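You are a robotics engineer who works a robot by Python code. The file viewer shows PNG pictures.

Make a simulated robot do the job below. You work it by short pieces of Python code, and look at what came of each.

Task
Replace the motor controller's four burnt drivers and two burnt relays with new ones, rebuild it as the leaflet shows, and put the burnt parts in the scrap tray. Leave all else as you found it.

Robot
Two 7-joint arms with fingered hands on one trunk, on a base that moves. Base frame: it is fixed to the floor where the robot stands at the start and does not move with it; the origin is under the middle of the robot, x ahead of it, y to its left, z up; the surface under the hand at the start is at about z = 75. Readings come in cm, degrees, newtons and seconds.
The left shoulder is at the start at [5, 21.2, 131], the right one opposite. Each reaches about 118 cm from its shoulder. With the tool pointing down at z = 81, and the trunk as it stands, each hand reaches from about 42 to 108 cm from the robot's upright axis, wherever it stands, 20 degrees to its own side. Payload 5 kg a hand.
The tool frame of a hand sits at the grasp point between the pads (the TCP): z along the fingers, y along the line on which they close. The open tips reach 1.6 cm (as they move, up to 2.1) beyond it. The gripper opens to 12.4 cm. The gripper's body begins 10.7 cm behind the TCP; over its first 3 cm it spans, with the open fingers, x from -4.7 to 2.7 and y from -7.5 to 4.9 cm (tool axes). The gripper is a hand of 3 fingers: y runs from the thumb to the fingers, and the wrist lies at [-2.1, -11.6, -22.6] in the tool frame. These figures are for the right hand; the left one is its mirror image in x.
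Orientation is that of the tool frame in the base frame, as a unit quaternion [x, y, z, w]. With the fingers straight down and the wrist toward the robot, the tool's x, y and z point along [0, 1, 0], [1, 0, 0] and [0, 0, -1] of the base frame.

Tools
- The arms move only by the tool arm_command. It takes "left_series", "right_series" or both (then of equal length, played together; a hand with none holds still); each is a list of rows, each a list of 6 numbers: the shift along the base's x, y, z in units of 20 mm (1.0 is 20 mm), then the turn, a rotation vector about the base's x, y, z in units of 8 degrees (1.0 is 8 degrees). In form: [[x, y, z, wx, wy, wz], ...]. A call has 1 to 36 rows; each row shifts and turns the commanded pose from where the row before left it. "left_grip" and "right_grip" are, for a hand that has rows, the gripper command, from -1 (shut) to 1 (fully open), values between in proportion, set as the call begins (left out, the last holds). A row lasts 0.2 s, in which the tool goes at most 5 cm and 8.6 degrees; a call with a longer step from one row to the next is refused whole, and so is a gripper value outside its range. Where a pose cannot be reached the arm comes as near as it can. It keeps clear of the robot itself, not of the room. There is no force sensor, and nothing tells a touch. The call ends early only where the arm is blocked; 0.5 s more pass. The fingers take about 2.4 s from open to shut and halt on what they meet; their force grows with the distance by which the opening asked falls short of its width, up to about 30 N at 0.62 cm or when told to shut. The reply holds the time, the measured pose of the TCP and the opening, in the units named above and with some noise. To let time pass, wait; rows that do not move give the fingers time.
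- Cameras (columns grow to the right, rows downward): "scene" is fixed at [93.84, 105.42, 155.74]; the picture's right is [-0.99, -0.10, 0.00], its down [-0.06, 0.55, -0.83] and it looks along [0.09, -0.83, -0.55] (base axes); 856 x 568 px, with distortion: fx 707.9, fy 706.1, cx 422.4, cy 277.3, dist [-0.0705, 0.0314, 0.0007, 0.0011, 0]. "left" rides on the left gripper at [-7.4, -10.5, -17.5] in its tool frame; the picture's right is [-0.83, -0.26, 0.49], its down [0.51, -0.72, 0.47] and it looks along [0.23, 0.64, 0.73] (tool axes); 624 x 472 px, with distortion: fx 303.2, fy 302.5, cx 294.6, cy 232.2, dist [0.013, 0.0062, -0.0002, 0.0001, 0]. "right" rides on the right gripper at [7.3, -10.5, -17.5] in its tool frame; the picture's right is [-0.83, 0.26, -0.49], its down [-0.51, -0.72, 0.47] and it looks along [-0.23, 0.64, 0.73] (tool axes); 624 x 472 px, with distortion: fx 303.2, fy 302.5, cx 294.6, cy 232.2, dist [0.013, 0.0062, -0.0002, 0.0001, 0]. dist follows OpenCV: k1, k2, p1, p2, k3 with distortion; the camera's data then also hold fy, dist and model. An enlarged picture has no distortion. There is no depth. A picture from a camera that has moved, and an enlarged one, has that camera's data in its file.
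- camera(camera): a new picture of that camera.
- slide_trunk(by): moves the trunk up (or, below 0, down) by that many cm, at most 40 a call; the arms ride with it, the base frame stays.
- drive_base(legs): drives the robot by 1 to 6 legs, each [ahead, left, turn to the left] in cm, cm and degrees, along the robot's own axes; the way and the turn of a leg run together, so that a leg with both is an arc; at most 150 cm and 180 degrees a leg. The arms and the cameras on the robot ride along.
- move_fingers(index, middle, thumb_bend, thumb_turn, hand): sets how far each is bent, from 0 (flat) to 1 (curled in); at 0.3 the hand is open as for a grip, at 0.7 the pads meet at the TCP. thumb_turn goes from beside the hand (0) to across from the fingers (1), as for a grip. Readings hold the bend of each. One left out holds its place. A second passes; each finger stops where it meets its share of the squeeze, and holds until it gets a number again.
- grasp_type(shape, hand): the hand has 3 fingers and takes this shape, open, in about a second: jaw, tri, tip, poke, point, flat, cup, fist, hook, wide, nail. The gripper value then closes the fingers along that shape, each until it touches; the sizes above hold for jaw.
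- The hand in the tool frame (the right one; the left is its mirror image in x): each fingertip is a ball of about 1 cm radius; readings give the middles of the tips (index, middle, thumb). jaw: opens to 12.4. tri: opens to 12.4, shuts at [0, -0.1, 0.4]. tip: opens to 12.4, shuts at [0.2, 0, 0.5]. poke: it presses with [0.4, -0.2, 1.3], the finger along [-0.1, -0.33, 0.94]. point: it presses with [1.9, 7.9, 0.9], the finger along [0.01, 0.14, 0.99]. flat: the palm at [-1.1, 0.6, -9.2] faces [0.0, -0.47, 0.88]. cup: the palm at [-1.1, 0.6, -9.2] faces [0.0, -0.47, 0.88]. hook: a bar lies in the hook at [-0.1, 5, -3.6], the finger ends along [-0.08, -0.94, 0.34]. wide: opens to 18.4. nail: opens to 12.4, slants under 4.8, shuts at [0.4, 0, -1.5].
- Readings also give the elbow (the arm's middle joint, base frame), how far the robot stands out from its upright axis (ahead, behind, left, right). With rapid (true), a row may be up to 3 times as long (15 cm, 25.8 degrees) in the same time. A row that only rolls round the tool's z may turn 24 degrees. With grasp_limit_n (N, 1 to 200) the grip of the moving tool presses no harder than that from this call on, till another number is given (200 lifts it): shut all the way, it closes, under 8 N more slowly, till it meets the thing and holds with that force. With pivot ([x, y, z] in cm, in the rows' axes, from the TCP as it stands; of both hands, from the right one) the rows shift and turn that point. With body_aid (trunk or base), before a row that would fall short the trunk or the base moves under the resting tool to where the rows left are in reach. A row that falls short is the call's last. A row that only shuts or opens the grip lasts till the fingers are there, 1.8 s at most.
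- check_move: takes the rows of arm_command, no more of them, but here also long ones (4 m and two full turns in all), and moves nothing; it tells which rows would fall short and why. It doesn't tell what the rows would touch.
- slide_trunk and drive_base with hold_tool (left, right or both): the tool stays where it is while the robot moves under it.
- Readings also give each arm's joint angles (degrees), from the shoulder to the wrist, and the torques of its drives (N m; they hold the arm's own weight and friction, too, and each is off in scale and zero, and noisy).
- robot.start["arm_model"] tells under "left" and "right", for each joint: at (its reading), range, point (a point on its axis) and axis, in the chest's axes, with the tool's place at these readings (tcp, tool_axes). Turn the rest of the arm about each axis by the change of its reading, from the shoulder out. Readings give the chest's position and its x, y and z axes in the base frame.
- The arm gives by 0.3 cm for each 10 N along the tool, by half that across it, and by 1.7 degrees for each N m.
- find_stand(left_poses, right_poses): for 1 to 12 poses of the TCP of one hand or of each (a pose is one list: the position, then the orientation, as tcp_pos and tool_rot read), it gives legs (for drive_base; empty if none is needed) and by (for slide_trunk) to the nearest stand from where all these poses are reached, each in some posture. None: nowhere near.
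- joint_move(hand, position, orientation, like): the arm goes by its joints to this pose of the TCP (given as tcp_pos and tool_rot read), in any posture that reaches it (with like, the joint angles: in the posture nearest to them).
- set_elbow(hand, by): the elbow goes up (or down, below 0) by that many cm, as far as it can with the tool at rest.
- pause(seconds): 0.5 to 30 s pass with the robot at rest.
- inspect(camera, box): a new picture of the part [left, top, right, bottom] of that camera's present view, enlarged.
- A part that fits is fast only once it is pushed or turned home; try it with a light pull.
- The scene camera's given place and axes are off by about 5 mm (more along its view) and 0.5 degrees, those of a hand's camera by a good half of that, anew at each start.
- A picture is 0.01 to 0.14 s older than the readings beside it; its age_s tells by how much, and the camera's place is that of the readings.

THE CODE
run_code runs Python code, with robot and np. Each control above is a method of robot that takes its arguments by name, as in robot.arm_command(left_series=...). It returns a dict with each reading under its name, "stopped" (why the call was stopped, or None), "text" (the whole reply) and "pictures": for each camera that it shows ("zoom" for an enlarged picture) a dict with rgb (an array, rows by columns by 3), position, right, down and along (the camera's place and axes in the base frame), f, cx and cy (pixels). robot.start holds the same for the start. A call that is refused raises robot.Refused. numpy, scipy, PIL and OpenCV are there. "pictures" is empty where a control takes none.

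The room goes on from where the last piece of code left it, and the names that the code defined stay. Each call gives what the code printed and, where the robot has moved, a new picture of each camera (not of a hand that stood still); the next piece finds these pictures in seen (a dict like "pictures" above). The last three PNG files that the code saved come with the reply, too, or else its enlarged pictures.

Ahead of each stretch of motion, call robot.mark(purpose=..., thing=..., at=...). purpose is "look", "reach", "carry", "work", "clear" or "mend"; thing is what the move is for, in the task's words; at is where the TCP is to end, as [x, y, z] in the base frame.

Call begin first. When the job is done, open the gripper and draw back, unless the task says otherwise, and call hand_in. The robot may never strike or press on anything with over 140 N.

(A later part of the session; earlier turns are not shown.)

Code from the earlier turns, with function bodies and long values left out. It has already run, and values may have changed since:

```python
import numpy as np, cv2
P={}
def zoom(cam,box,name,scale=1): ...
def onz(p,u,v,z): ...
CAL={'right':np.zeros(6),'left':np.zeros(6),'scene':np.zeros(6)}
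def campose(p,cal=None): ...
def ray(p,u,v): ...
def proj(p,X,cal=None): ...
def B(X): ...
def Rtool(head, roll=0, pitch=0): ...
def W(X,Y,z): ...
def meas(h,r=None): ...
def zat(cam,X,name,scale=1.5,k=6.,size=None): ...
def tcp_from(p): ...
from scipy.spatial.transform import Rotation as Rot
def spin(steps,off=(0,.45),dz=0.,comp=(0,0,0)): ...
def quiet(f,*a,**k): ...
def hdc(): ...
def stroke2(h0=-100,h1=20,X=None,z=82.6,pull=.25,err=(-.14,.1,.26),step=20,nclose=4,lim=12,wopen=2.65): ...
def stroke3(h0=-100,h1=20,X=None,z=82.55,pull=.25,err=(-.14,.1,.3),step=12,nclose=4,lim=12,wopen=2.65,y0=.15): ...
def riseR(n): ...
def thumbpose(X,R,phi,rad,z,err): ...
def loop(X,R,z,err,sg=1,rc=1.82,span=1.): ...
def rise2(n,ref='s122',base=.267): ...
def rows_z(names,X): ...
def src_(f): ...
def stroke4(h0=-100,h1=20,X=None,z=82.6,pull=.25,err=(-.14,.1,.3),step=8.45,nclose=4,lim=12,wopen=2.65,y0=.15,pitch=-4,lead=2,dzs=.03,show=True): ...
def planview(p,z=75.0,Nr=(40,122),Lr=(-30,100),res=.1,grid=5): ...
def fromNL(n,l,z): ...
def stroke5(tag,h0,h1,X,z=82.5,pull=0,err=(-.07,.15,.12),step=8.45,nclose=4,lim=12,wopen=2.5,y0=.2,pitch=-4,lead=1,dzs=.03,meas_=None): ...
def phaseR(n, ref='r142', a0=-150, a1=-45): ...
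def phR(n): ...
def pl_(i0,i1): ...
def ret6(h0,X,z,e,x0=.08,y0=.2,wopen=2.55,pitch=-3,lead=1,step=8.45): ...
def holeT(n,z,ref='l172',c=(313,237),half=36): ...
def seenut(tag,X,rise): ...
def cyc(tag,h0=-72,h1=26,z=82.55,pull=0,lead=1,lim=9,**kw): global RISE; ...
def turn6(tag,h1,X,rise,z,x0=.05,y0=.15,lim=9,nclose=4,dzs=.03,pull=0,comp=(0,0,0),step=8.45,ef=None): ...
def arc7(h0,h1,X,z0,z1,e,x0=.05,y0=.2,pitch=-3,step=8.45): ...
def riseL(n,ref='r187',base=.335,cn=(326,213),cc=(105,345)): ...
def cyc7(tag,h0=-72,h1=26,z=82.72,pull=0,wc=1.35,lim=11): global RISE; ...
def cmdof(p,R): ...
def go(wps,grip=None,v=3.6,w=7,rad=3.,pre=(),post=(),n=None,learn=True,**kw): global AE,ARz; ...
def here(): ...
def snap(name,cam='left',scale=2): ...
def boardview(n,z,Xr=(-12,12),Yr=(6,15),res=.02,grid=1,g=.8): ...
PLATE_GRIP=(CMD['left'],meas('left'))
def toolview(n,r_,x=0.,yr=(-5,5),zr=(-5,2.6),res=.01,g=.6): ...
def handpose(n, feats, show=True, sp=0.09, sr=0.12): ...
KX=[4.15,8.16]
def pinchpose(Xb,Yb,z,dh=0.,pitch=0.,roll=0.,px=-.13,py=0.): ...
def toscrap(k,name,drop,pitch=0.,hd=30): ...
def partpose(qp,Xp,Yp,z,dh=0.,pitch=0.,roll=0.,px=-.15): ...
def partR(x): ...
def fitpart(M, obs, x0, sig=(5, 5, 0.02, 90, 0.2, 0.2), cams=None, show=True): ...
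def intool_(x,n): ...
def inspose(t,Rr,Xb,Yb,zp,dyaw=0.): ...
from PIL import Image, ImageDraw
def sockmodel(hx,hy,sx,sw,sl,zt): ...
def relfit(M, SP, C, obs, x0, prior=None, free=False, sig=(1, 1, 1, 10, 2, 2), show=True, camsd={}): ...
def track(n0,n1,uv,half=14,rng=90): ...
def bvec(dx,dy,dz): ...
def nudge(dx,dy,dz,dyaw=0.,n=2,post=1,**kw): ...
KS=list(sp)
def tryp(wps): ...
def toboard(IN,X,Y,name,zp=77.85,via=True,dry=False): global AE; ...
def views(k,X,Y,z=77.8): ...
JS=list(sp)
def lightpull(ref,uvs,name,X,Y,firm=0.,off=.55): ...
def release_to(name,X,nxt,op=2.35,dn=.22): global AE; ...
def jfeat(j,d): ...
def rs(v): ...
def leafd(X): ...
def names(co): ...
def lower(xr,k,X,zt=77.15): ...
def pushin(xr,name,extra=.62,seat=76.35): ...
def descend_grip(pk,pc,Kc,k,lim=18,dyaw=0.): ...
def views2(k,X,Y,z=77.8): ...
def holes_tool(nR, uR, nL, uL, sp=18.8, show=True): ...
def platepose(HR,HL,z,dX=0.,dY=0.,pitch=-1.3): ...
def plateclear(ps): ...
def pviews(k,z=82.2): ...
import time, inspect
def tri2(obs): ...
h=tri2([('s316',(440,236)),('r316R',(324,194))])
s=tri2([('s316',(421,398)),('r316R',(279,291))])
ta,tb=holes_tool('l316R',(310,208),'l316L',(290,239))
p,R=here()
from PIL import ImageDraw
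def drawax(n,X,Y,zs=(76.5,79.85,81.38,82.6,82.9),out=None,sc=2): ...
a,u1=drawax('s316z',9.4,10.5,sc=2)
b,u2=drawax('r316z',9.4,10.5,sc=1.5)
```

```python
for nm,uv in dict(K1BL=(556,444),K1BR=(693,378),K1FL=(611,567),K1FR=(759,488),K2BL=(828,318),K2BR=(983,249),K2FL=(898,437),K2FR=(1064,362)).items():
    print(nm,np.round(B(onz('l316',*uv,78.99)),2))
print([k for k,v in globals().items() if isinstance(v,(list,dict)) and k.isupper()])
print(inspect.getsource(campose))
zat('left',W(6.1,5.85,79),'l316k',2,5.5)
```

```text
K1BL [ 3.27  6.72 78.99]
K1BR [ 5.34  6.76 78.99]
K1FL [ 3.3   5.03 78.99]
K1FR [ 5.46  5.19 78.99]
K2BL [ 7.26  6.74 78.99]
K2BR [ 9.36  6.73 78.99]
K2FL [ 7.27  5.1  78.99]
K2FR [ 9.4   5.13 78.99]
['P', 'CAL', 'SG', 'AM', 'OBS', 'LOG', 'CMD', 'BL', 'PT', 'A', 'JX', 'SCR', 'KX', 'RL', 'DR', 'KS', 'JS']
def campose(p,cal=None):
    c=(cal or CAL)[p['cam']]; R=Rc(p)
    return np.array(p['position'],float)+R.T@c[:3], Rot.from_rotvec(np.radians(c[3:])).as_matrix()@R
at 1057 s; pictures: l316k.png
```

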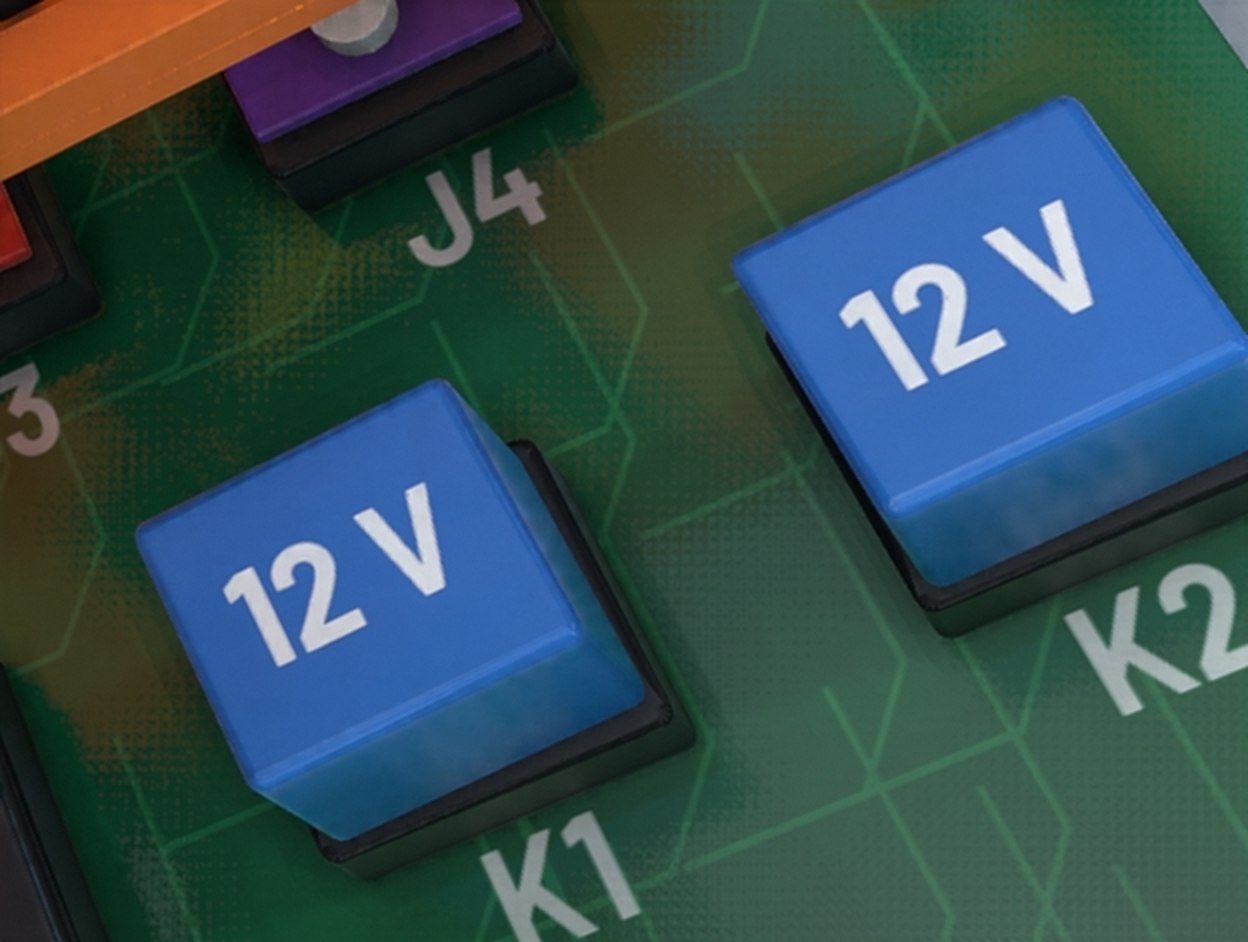

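```python
for n in ['l315','l315R','l315L','l316','l316R','l316L','l316k','l316z' ]:
    if n in P:
        p,R=tcp_from(n); print(n,np.round(B(p),3),np.round(np.degrees(Rot.from_matrix(R@Rtool(-58,0,-1.3).T).as_rotvec()),2))
print(KX,KS if len(str(KS))<600 else '',JS if len(str(JS))<800 else '')
print(CAL)
for nm,uv in dict(K1BL=(134,529),K1BR=(442,375),K1FL=(254,792),K1FR=(584,632),K2BL=(731,259),K2BR=(1069,92),K2FL=(892,514)).items():
    print(nm,np.round(B(onz('l316k',*uv,78.99)),2))
```

```text
l315 [ 0.17  10.413 82.902] [-0.03  0.03  0.23]
l315R [ 0.17  10.413 82.902] [-0.03  0.03  0.23]
l315L [ 0.17  10.413 82.902] [-0.03  0.03  0.23]
l316 [ 0.17  10.413 82.902] [-0.03  0.03  0.23]
l316R [ 0.17  10.413 82.902] [-0.03  0.03  0.23]
l316L [ 0.17  10.413 82.902] [-0.03  0.03  0.23]
l316k [ 0.17  10.413 82.902] [-0.03  0.03  0.23]
[4.15, 8.16] [np.float64(1.1529665112903231), np.float64(0.9207965736371841), np.float64(0.6871797837341259), np.float64(0.20166231835631138), np.float64(0.6103925040300975), np.float64(77.02702877930894)] [np.float64(1.0673867860322872), np.float64(1.4701810239923494), np.float64(0.6868059273310606), np.float64(0.179563036026311), np.float64(1.2167617593123752), np.float64(76.9984693636909)]
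{'right': array([-0.063,  0.11 ,  0.037, -0.072,  0.001,  0.04 ]), 'left': array([-0.211, -0.132, -0.087, -0.133, -0.025, -0.026]), 'scene': array([-0.19 ,  0.444,  0.298,  0.167,  0.359,  0.134])}
K1BL [ 3.23  6.7  78.99]
K1BR [ 5.37  6.78 78.99]
K1FL [ 3.27  5.04 78.99]
K1FR [ 5.43  5.13 78.99]
K2BL [ 7.22  6.69 78.99]
K2BR [ 9.36  6.76 78.99]
K2FL [ 7.28  5.06 78.99]
at 1057 s; pictures: none, as the robot has not moved
```

```python
robot.mark(purpose='carry',thing='fan plate onto the studs',at=list(np.round(W(0.05,10.58,80.6),1)))
nudge(0.05,0.13,-0.55,0,n=2,post=1)
pviews(317); zat('right',W(9.4,10.5,81),'r317z',1.5,18); zat('scene',W(9.4,10.5,81),'s317z',1.,30)
print(B(tcp_from('l317R')[0]),B(meas('left')[0]))
Image.open('pv.png').save('pv2.png')
```

```text
1057.8 [95.6, -53.18, 82.1] hd -58 w 4.53 I -1.22 3.22 0.52 M 1.34 3.2 0.43 T 0.07 -3.52 0.35 F [ 0.1 -0.2 -1.5] el 113.97
[ 0.261 10.595 82.19 ] [ 0.072 10.491 82.1  ]
at 1058 s; pictures: scene, left, r317z.png, s317z.png, pv2.png
```

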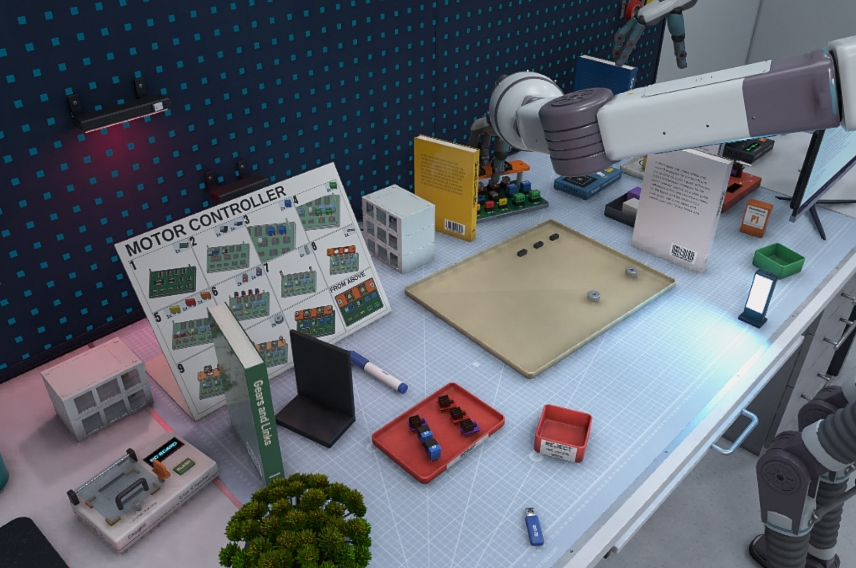

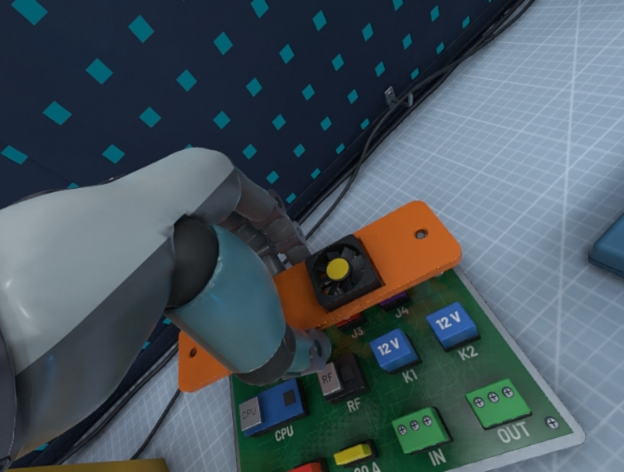

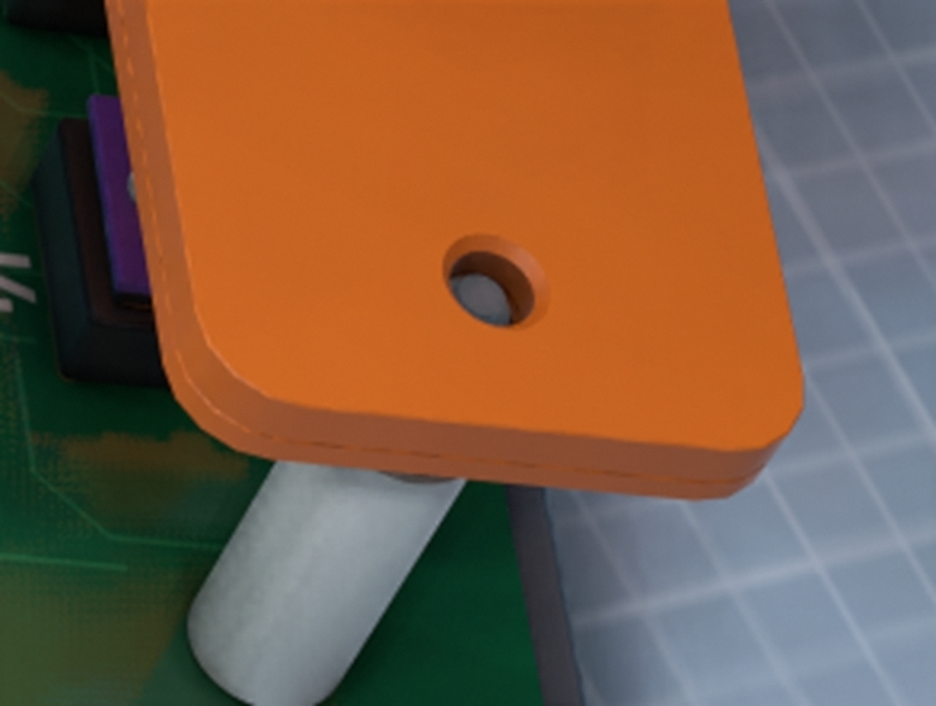

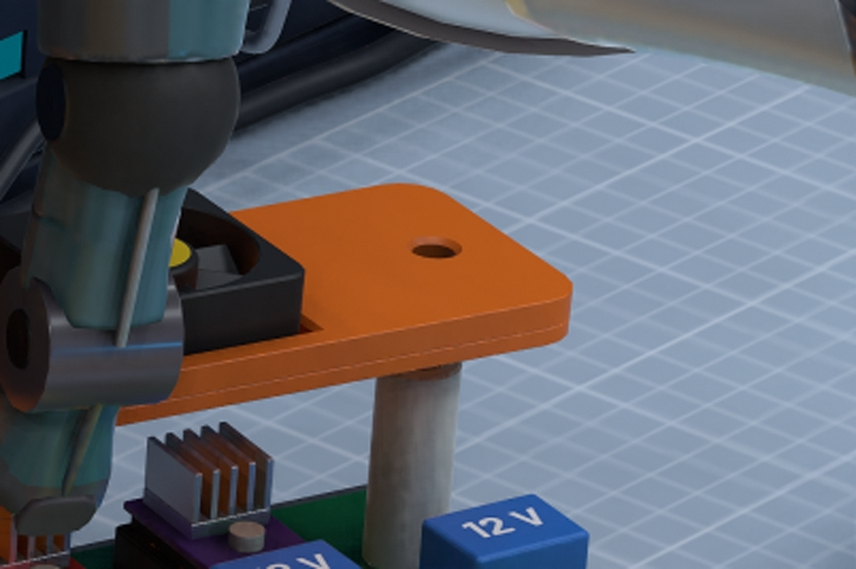

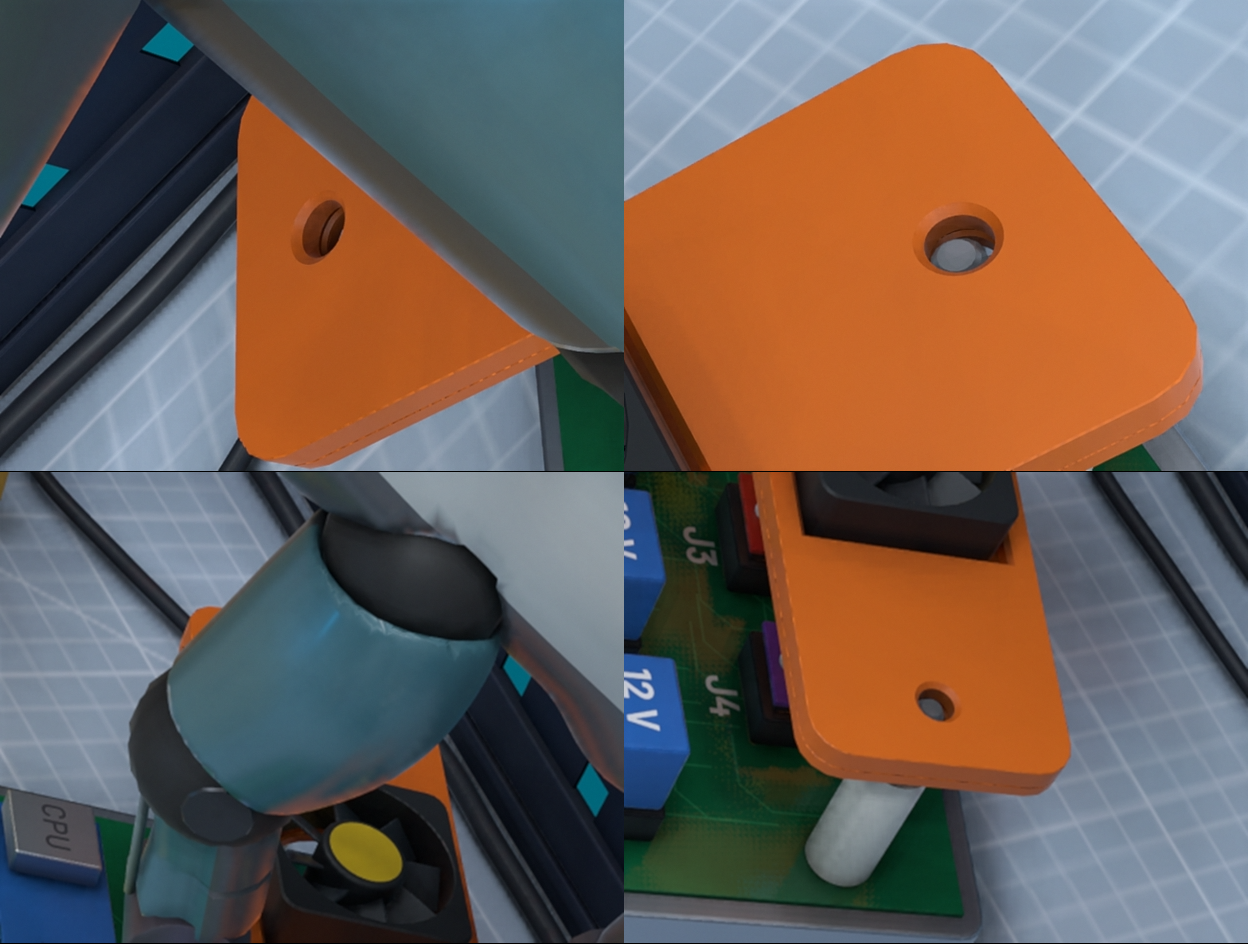

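```python
holes_tool('l316R',(310,208),'l316L',(290,239))
holes_tool('l317R',(334,238),'l317L',(318,227))
def tray(n,uv):
    p,R=tcp_from(n); o,d=ray(n,*uv); return R.T@(o-p),R.T@d
for n,uv in [('l316R',(310,208)),('l317R',(334,238)),('l316L',(290,239)),('l317L',(318,227))]:
    o,d=tray(n,uv); print(n,[np.round(o+d*(z-o[2])/d[2],2) for z in(-.2,0.,.15,.3)])
h0=tri2([('s316z',(439.5,197)),('r316z',(523,200))]); h1=tri2([('s317z',(436,247.5)),('r317z',(496,281))]); print(B(h0),B(h1))
h1b=tri2([('s317z',(436,247.5)),('r317z',(496,281)),('l317R',(334,238))]); print(B(h1b))
print(B(onz('l317R',335,254,81.38)),B(onz('r317z',482,299,81.38)))
print(B(onz('l317R',334,238,h1[2])))
zat('left',W(-9.4,10.5,82),'l317Lz',2,10)
```

```text
R [-9.33 -0.09  0.17] L [9.47 0.02 0.16] mid [ 0.07 -0.03  0.17] z 82.73
R [-9.28 -0.36 -0.02] L [ 9.51  0.08 -0.03] mid [ 0.11 -0.14 -0.02] z 82.21
l316R [array([-9.28, -0.3 , -0.2 ]), array([-9.31, -0.19,  0.  ]), array([-9.32, -0.1 ,  0.15]), array([-9.34, -0.01,  0.3 ])]
l317R [array([-9.26, -0.46, -0.2 ]), array([-9.29, -0.35,  0.  ]), array([-9.3 , -0.27,  0.15]), array([-9.32, -0.18,  0.3 ])]
l316L [array([ 9.14, -0.19, -0.2 ]), array([ 9.32, -0.07,  0.  ]), array([9.46, 0.01, 0.15]), array([9.6, 0.1, 0.3])]
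l317L [array([ 9.35, -0.02, -0.2 ]), array([9.54, 0.1 , 0.  ]), array([9.68, 0.19, 0.15]), array([9.82, 0.28, 0.3 ])]
[ 9.317 10.279 82.87 ] [ 9.427 10.41  81.876]
[ 9.505 10.426 81.901]
[ 9.556 10.683 81.38 ] [ 9.201 10.566 81.38 ]
[ 9.588 10.568 81.876]
at 1058 s; pictures: l317Lz.png
```

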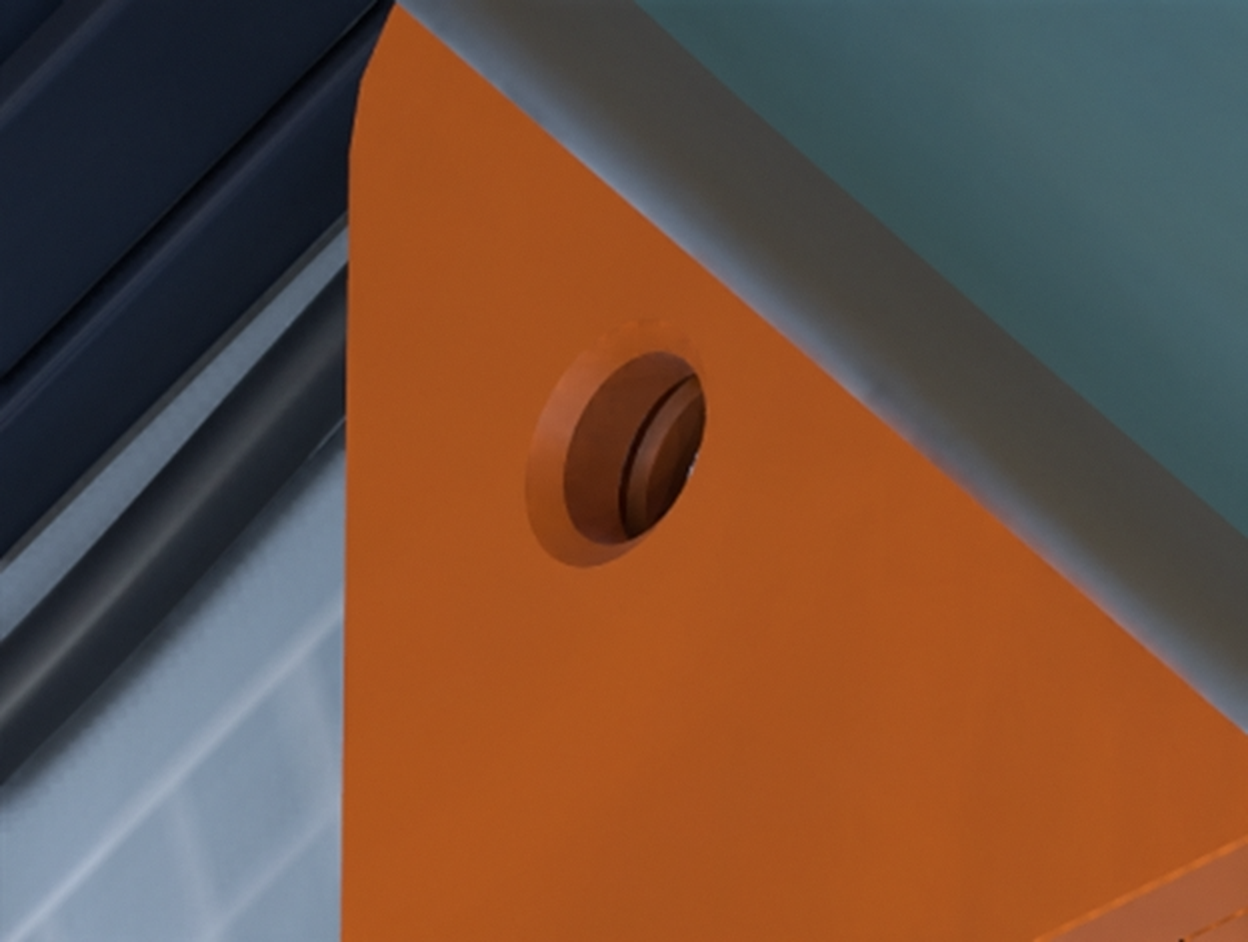

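```python
S=Image.new('RGB',(1248,944))
for i,n in enumerate(['hL0','hR0','hL1','hR1']):
    S.paste(Image.fromarray(P[n]['rgb']).resize((624,472)),(624*(i%2),472*(i//2))); p,R=tcp_from(n); print(n,P[n]['rgb'].shape,P[n].get('scale'),np.round(p,2),np.round(np.degrees(Rot.from_matrix(R@Rtool(-58,0,-1.3).T).as_rotvec()),2))
S.save('ref.png')
zoom('left',[160,290,400,472],'l317a',2); zoom('left',[380,250,620,432],'l317b',2)
Image.open('ref.png').save('ref2.png')
p,R=tcp_from('l317a'); print(np.round(np.degrees(Rot.from_matrix(R@Rtool(-58,0,-1.3).T).as_rotvec()),2))
```

```text
hL0 (471, 624, 3) 1.0 [ 95.76 -53.39  80.49] [ 0.05  0.04 -0.51]
hR0 (471, 624, 3) 1.0 [ 95.76 -53.39  80.49] [ 0.05  0.04 -0.51]
hL1 (471, 624, 3) 1.0 [ 95.85 -53.33  81.88] [ 0.13 -0.03 -0.5 ]
hR1 (471, 624, 3) 1.0 [ 95.85 -53.33  81.88] [ 0.13 -0.03 -0.5 ]
[0.   0.07 0.13]
at 1058 s; pictures: l317a.png, l317b.png, ref2.png
```

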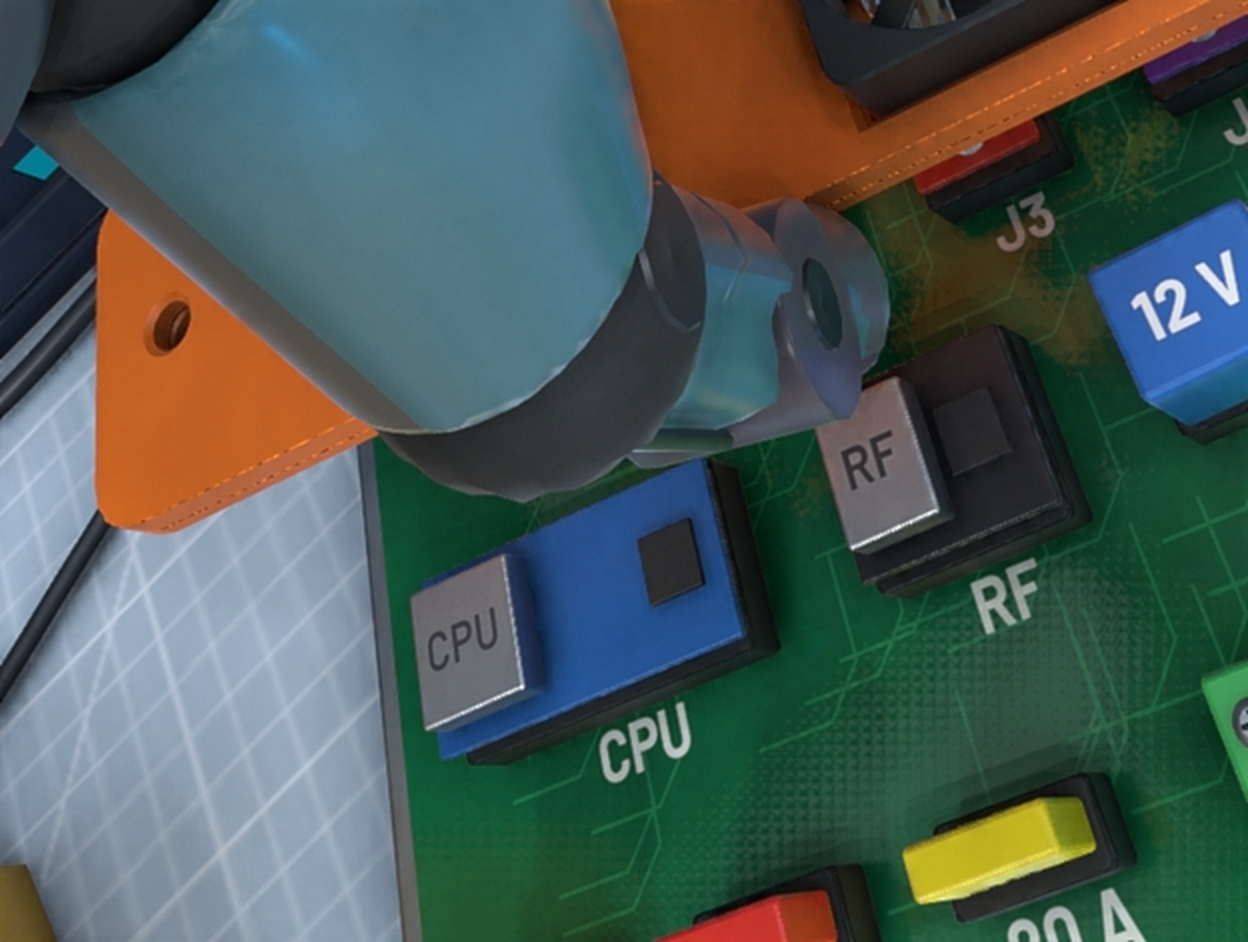

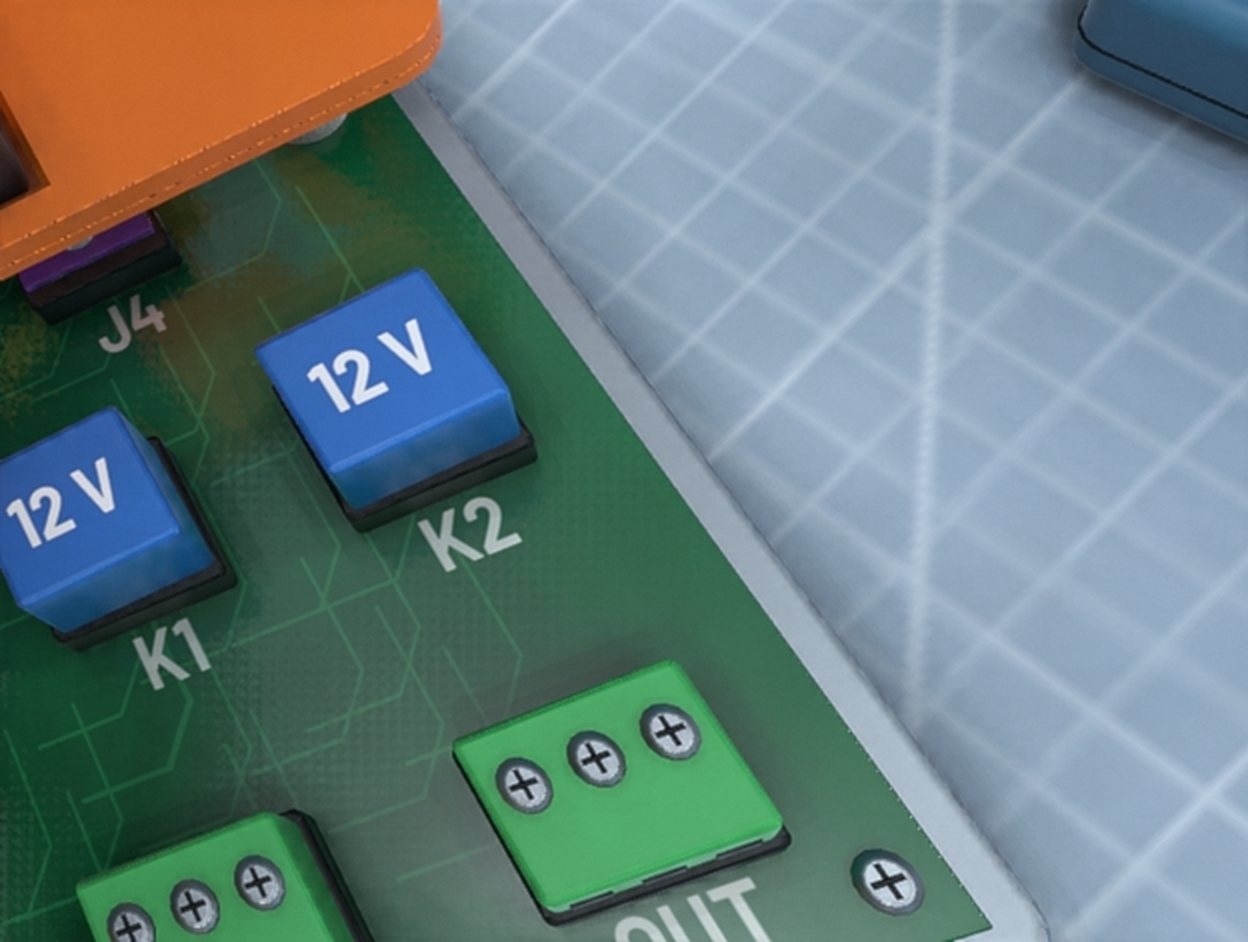

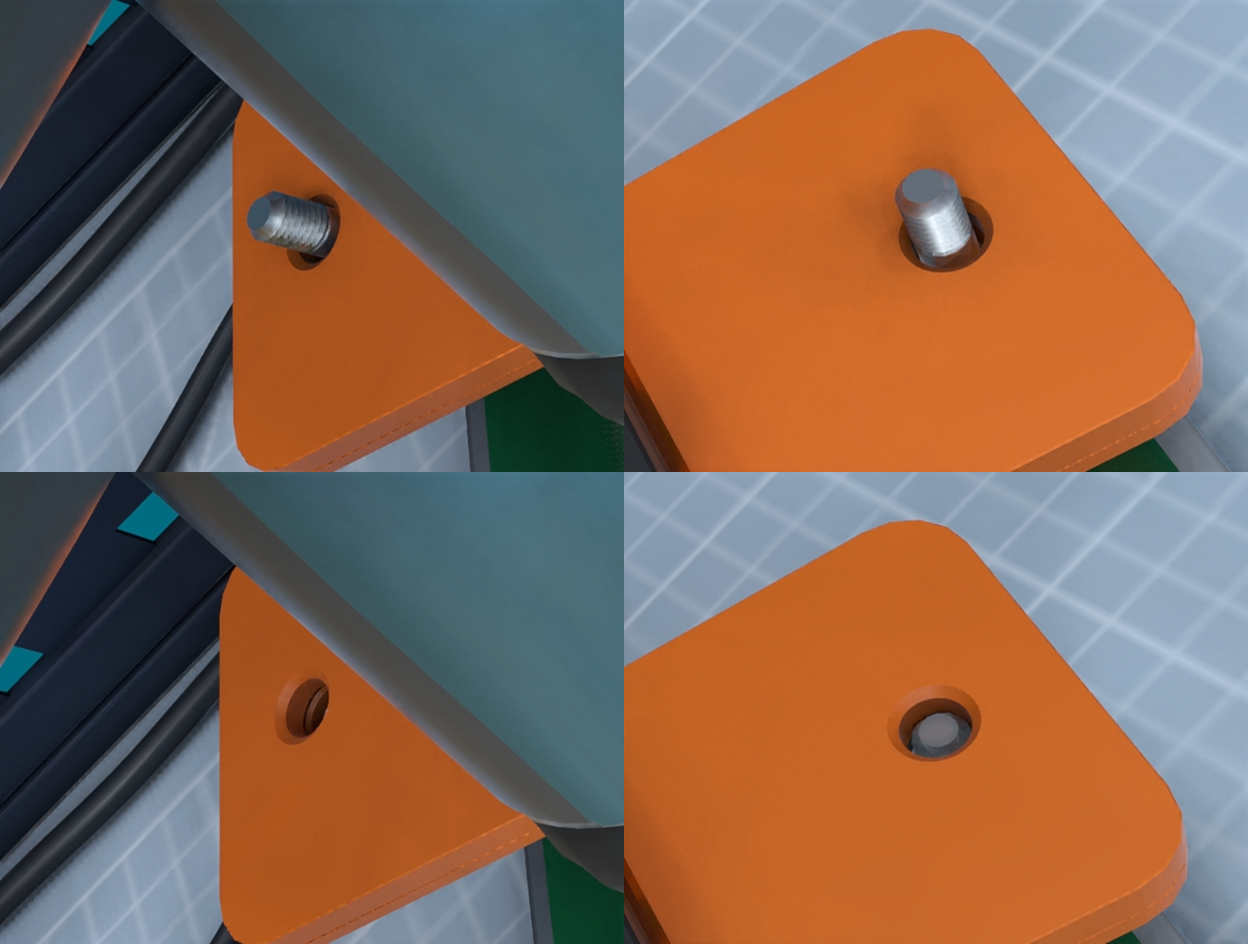

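```python
print('ref seated'); holes_tool('hR0',(322,234),'hL0',(314,232)); holes_tool('hR0',(303,185),'hL0',(261,216)); holes_tool('hR1',(311,250),'hL1',(303,238))
def hd_line(n1,u1,n2,u2,z):
    a,b=B(onz(n1,*u1,z)),B(onz(n2,*u2,z)); d=b-a; print(np.round(a,2),np.round(b,2),'ang',round(float(np.degrees(np.arctan2(d[1],d[0]))),2))
zb=76.45
print([ (k,globals()[k]) for k in ('ZB','zB','ZP','BZ') if k in globals()])
hd_line('l317b',(992,928),'l317b',(392,97),zb)
hd_line('l317a',(420,938),'l317a',(373,445),zb)
hd_line('l317a',(481,764),'l317a',(779,650),zb)
hd_line('l317b',(130,930),'l317b',(669,731),78.2)
hd_line('l317a',(481,764),'l317b',(537,458),zb)
for z in (81.9,82.0,82.1,82.2): print(z,np.round(B(onz('l317L',318,227,z)),2),np.round(B(onz('l317R',334,238,z)),2))
print(np.round(B(onz('l317R',335,254,81.38)),2))
a,b=onz('hR0',303,185,81.38),onz('hL0',261,216,81.38); print(B(a),B(b))
```

```text
ref seated
R [-9.43 -0.31  0.05] L [ 9.37 -0.23  0.05] mid [-0.03 -0.27  0.05] z 80.43
R [-9.44 -0.24 -0.86] L [ 9.36 -0.19 -0.86] mid [-0.04 -0.22 -0.86] z 81.34
R [-9.39 -0.47 -0.14] L [ 9.41 -0.24 -0.1 ] mid [ 0.01 -0.35 -0.12] z 81.99
[]
[10.52 -0.45 76.45] [10.56  9.93 76.45] ang 89.82
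[-10.22   3.03  76.45] [-10.17   9.98  76.45] ang 89.54
[-8.79  4.79 76.45] [-3.54  4.67 76.45] ang -1.39
[ 2.8   1.81 78.2 ] [ 8.86  1.79 78.2 ] ang -0.14
[-8.79  4.79 76.45] [ 9.44  4.97 76.45] ang 0.57
81.9 [-9.55 10.73 81.9 ] [ 9.58 10.55 81.9 ]
82.0 [-9.45 10.67 82.  ] [ 9.57 10.49 82.  ]
82.1 [-9.36 10.61 82.1 ] [ 9.56 10.43 82.1 ]
82.2 [-9.26 10.54 82.2 ] [ 9.55 10.37 82.2 ]
[ 9.56 10.68 81.38]
[ 9.485 10.506 81.38 ] [-9.274 10.489 81.38 ]
at 1058 s; pictures: none, as the robot has not moved
```

```python
def pstate(k,uR=None,uL=None):
    pviews(k); print('TCP pic',np.round(B(tcp_from('l%dR'%k)[0]),2),'yaw',np.round(np.degrees(Rot.from_matrix(tcp_from('l%dR'%k)[1]@Rtool(-58,0,-1.3).T).as_rotvec()),2))
nudge(0,0.11,0.0,-0.7,n=2,post=1)
pstate(318)
```

```text
1058.4 [95.71, -53.35, 82.22] hd -59 w 4.53 I -1.22 3.22 0.52 M 1.34 3.2 0.43 T 0.0 -3.48 0.4 F [-0.2  0.4 -0.2] el 113.81
TCP pic [ 0.17 10.56 82.17] yaw [ 0.03 -0.04 -0.59]
at 1058 s; pictures: scene, r318L.png, ps.png, pv.png
```

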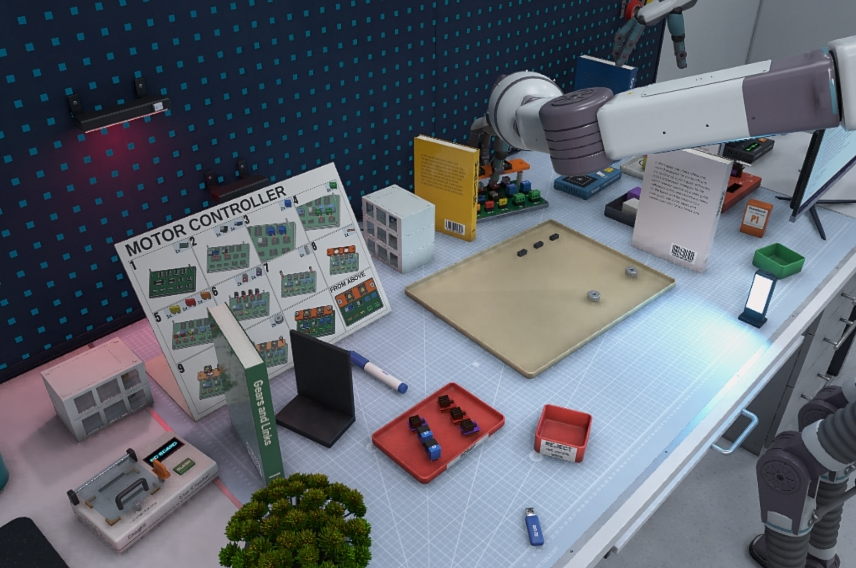

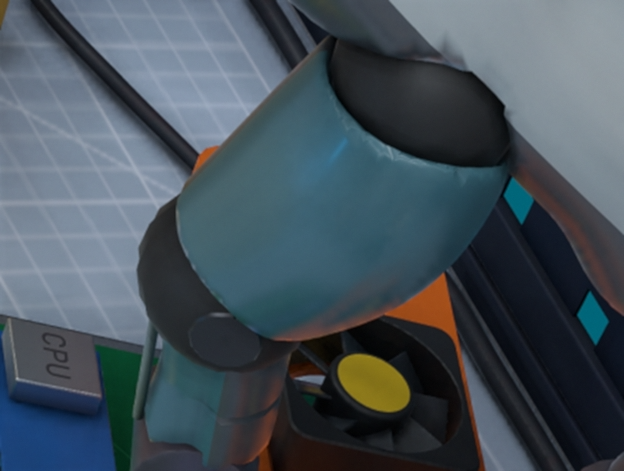

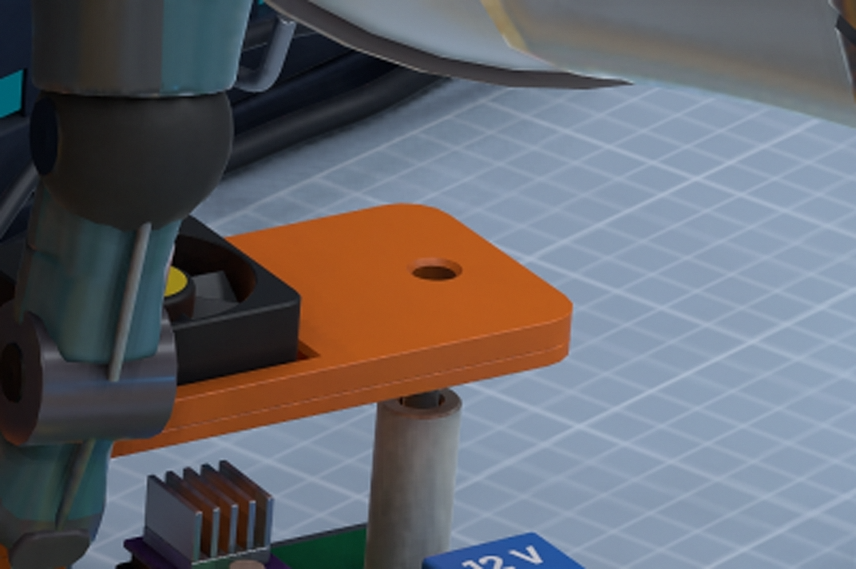

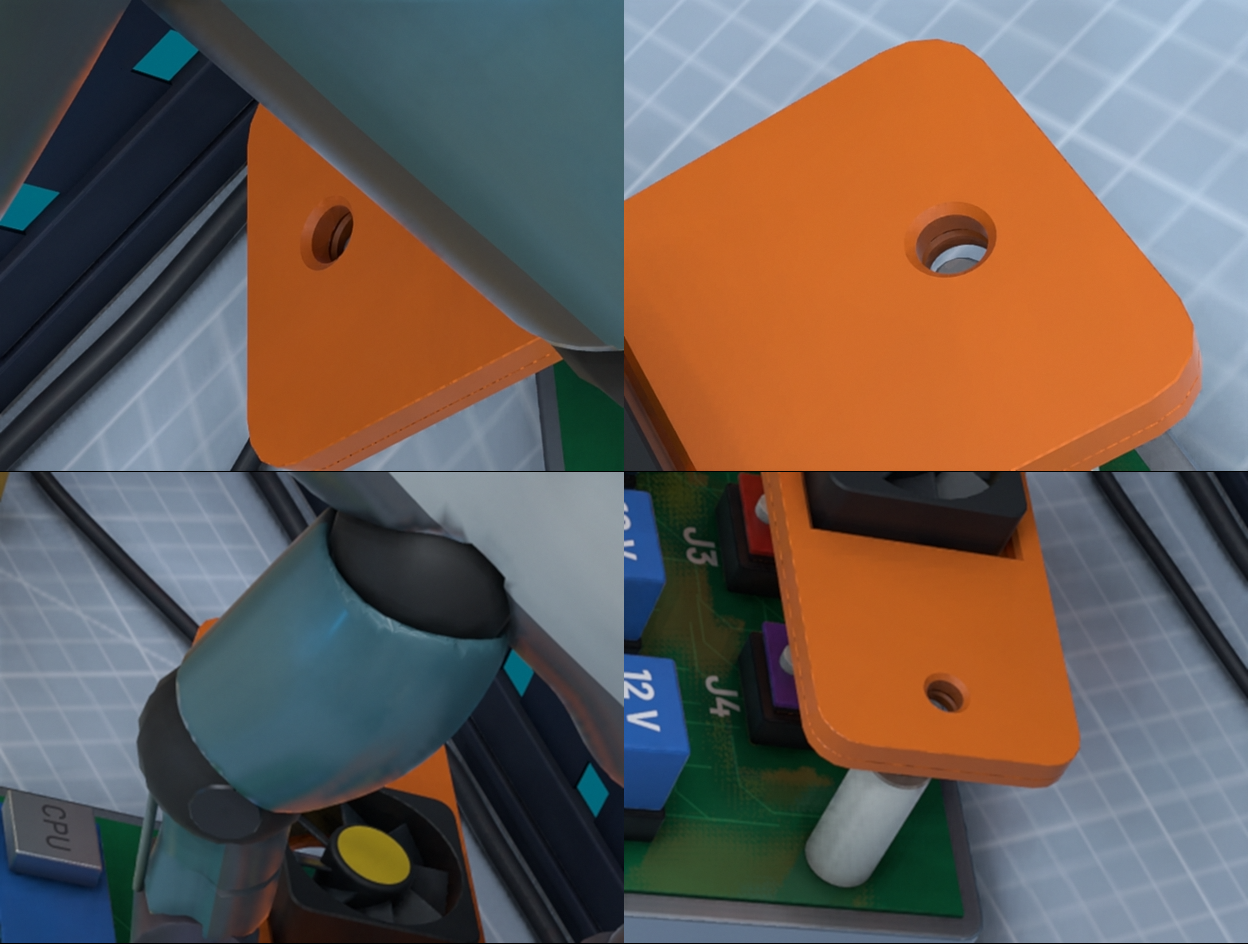

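```python
h=tri2([('s318',(437,269)),('r318R',(320,221))]); print(B(h))
holes_tool('l318R',(326,239),'l318L',(327,233))
for n,uv in [('l318R',(326,239)),('l318L',(327,233))]:
    o,d=tray(n,uv); print(n,[np.round(o+d*(z-o[2])/d[2],2) for z in(-.2,0.,.15,.3)])
print(np.round(B(onz('l318R',326,239,h[2])),2),np.round(B(onz('l318R',335,270,81.38)),2))
for z in (81.8,81.9,82.0,82.1): print(z,np.round(B(onz('l318L',327,233,z)),2))
zat('left',W(9.4,10.5,81.8),'l318z',1.5,14)
```

```text
[ 9.427 10.426 82.178]
R [-9.32 -0.06  0.17] L [ 9.48 -0.01  0.19] mid [ 0.08 -0.04  0.18] z 81.99
l318R [array([-9.28, -0.27, -0.2 ]), array([-9.3 , -0.16,  0.  ]), array([-9.32, -0.07,  0.15]), array([-9.34,  0.01,  0.3 ])]
l318L [array([ 9.11, -0.24, -0.2 ]), array([ 9.3 , -0.12,  0.  ]), array([ 9.44, -0.04,  0.15]), array([9.58, 0.05, 0.3 ])]
[ 9.47 10.4  82.18] [ 9.46 10.5  81.38]
81.8 [-9.48 10.64 81.8 ]
81.9 [-9.39 10.58 81.9 ]
82.0 [-9.29 10.52 82.  ]
82.1 [-9.2  10.46 82.1 ]
at 1058 s; pictures: l318z.png
```

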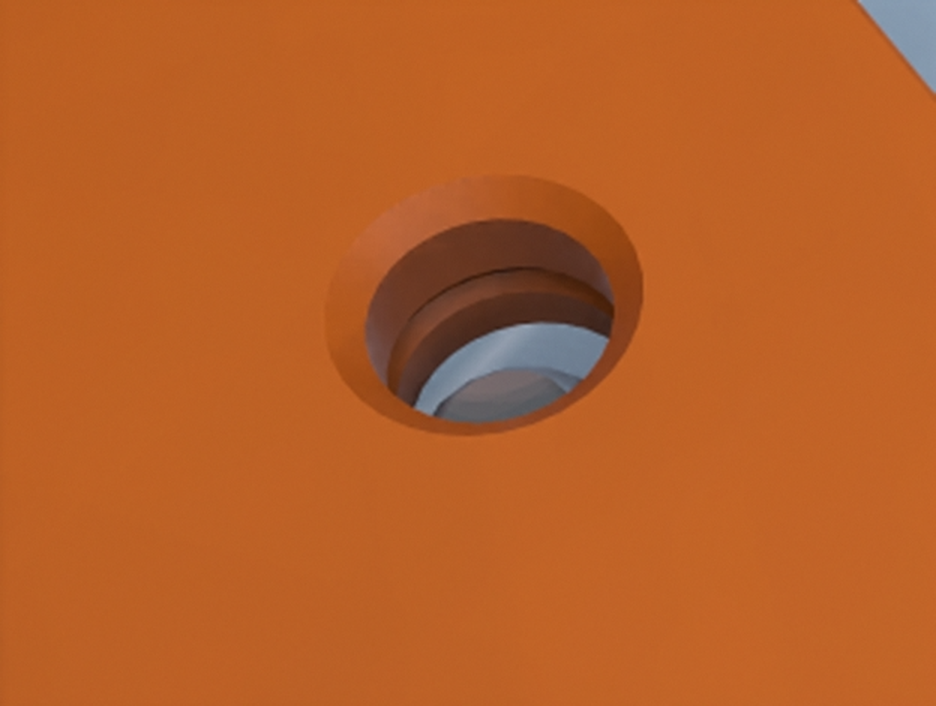

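```python
nudge(0,0,-0.7,0,n=3,post=1)
pstate(319)
```

```text
1059.3 [95.57, -53.37, 81.52] hd -59 w 4.53 I -1.22 3.22 0.52 M 1.34 3.2 0.43 T 0.02 -3.48 0.25 F [-0.6 -0.5 -0.6] el 113.61
TCP pic [ 0.18 10.58 81.41] yaw [ 0.05 -0.02 -0.48]
at 1059 s; pictures: scene, left, r319L.png, ps.png, pv.png
```

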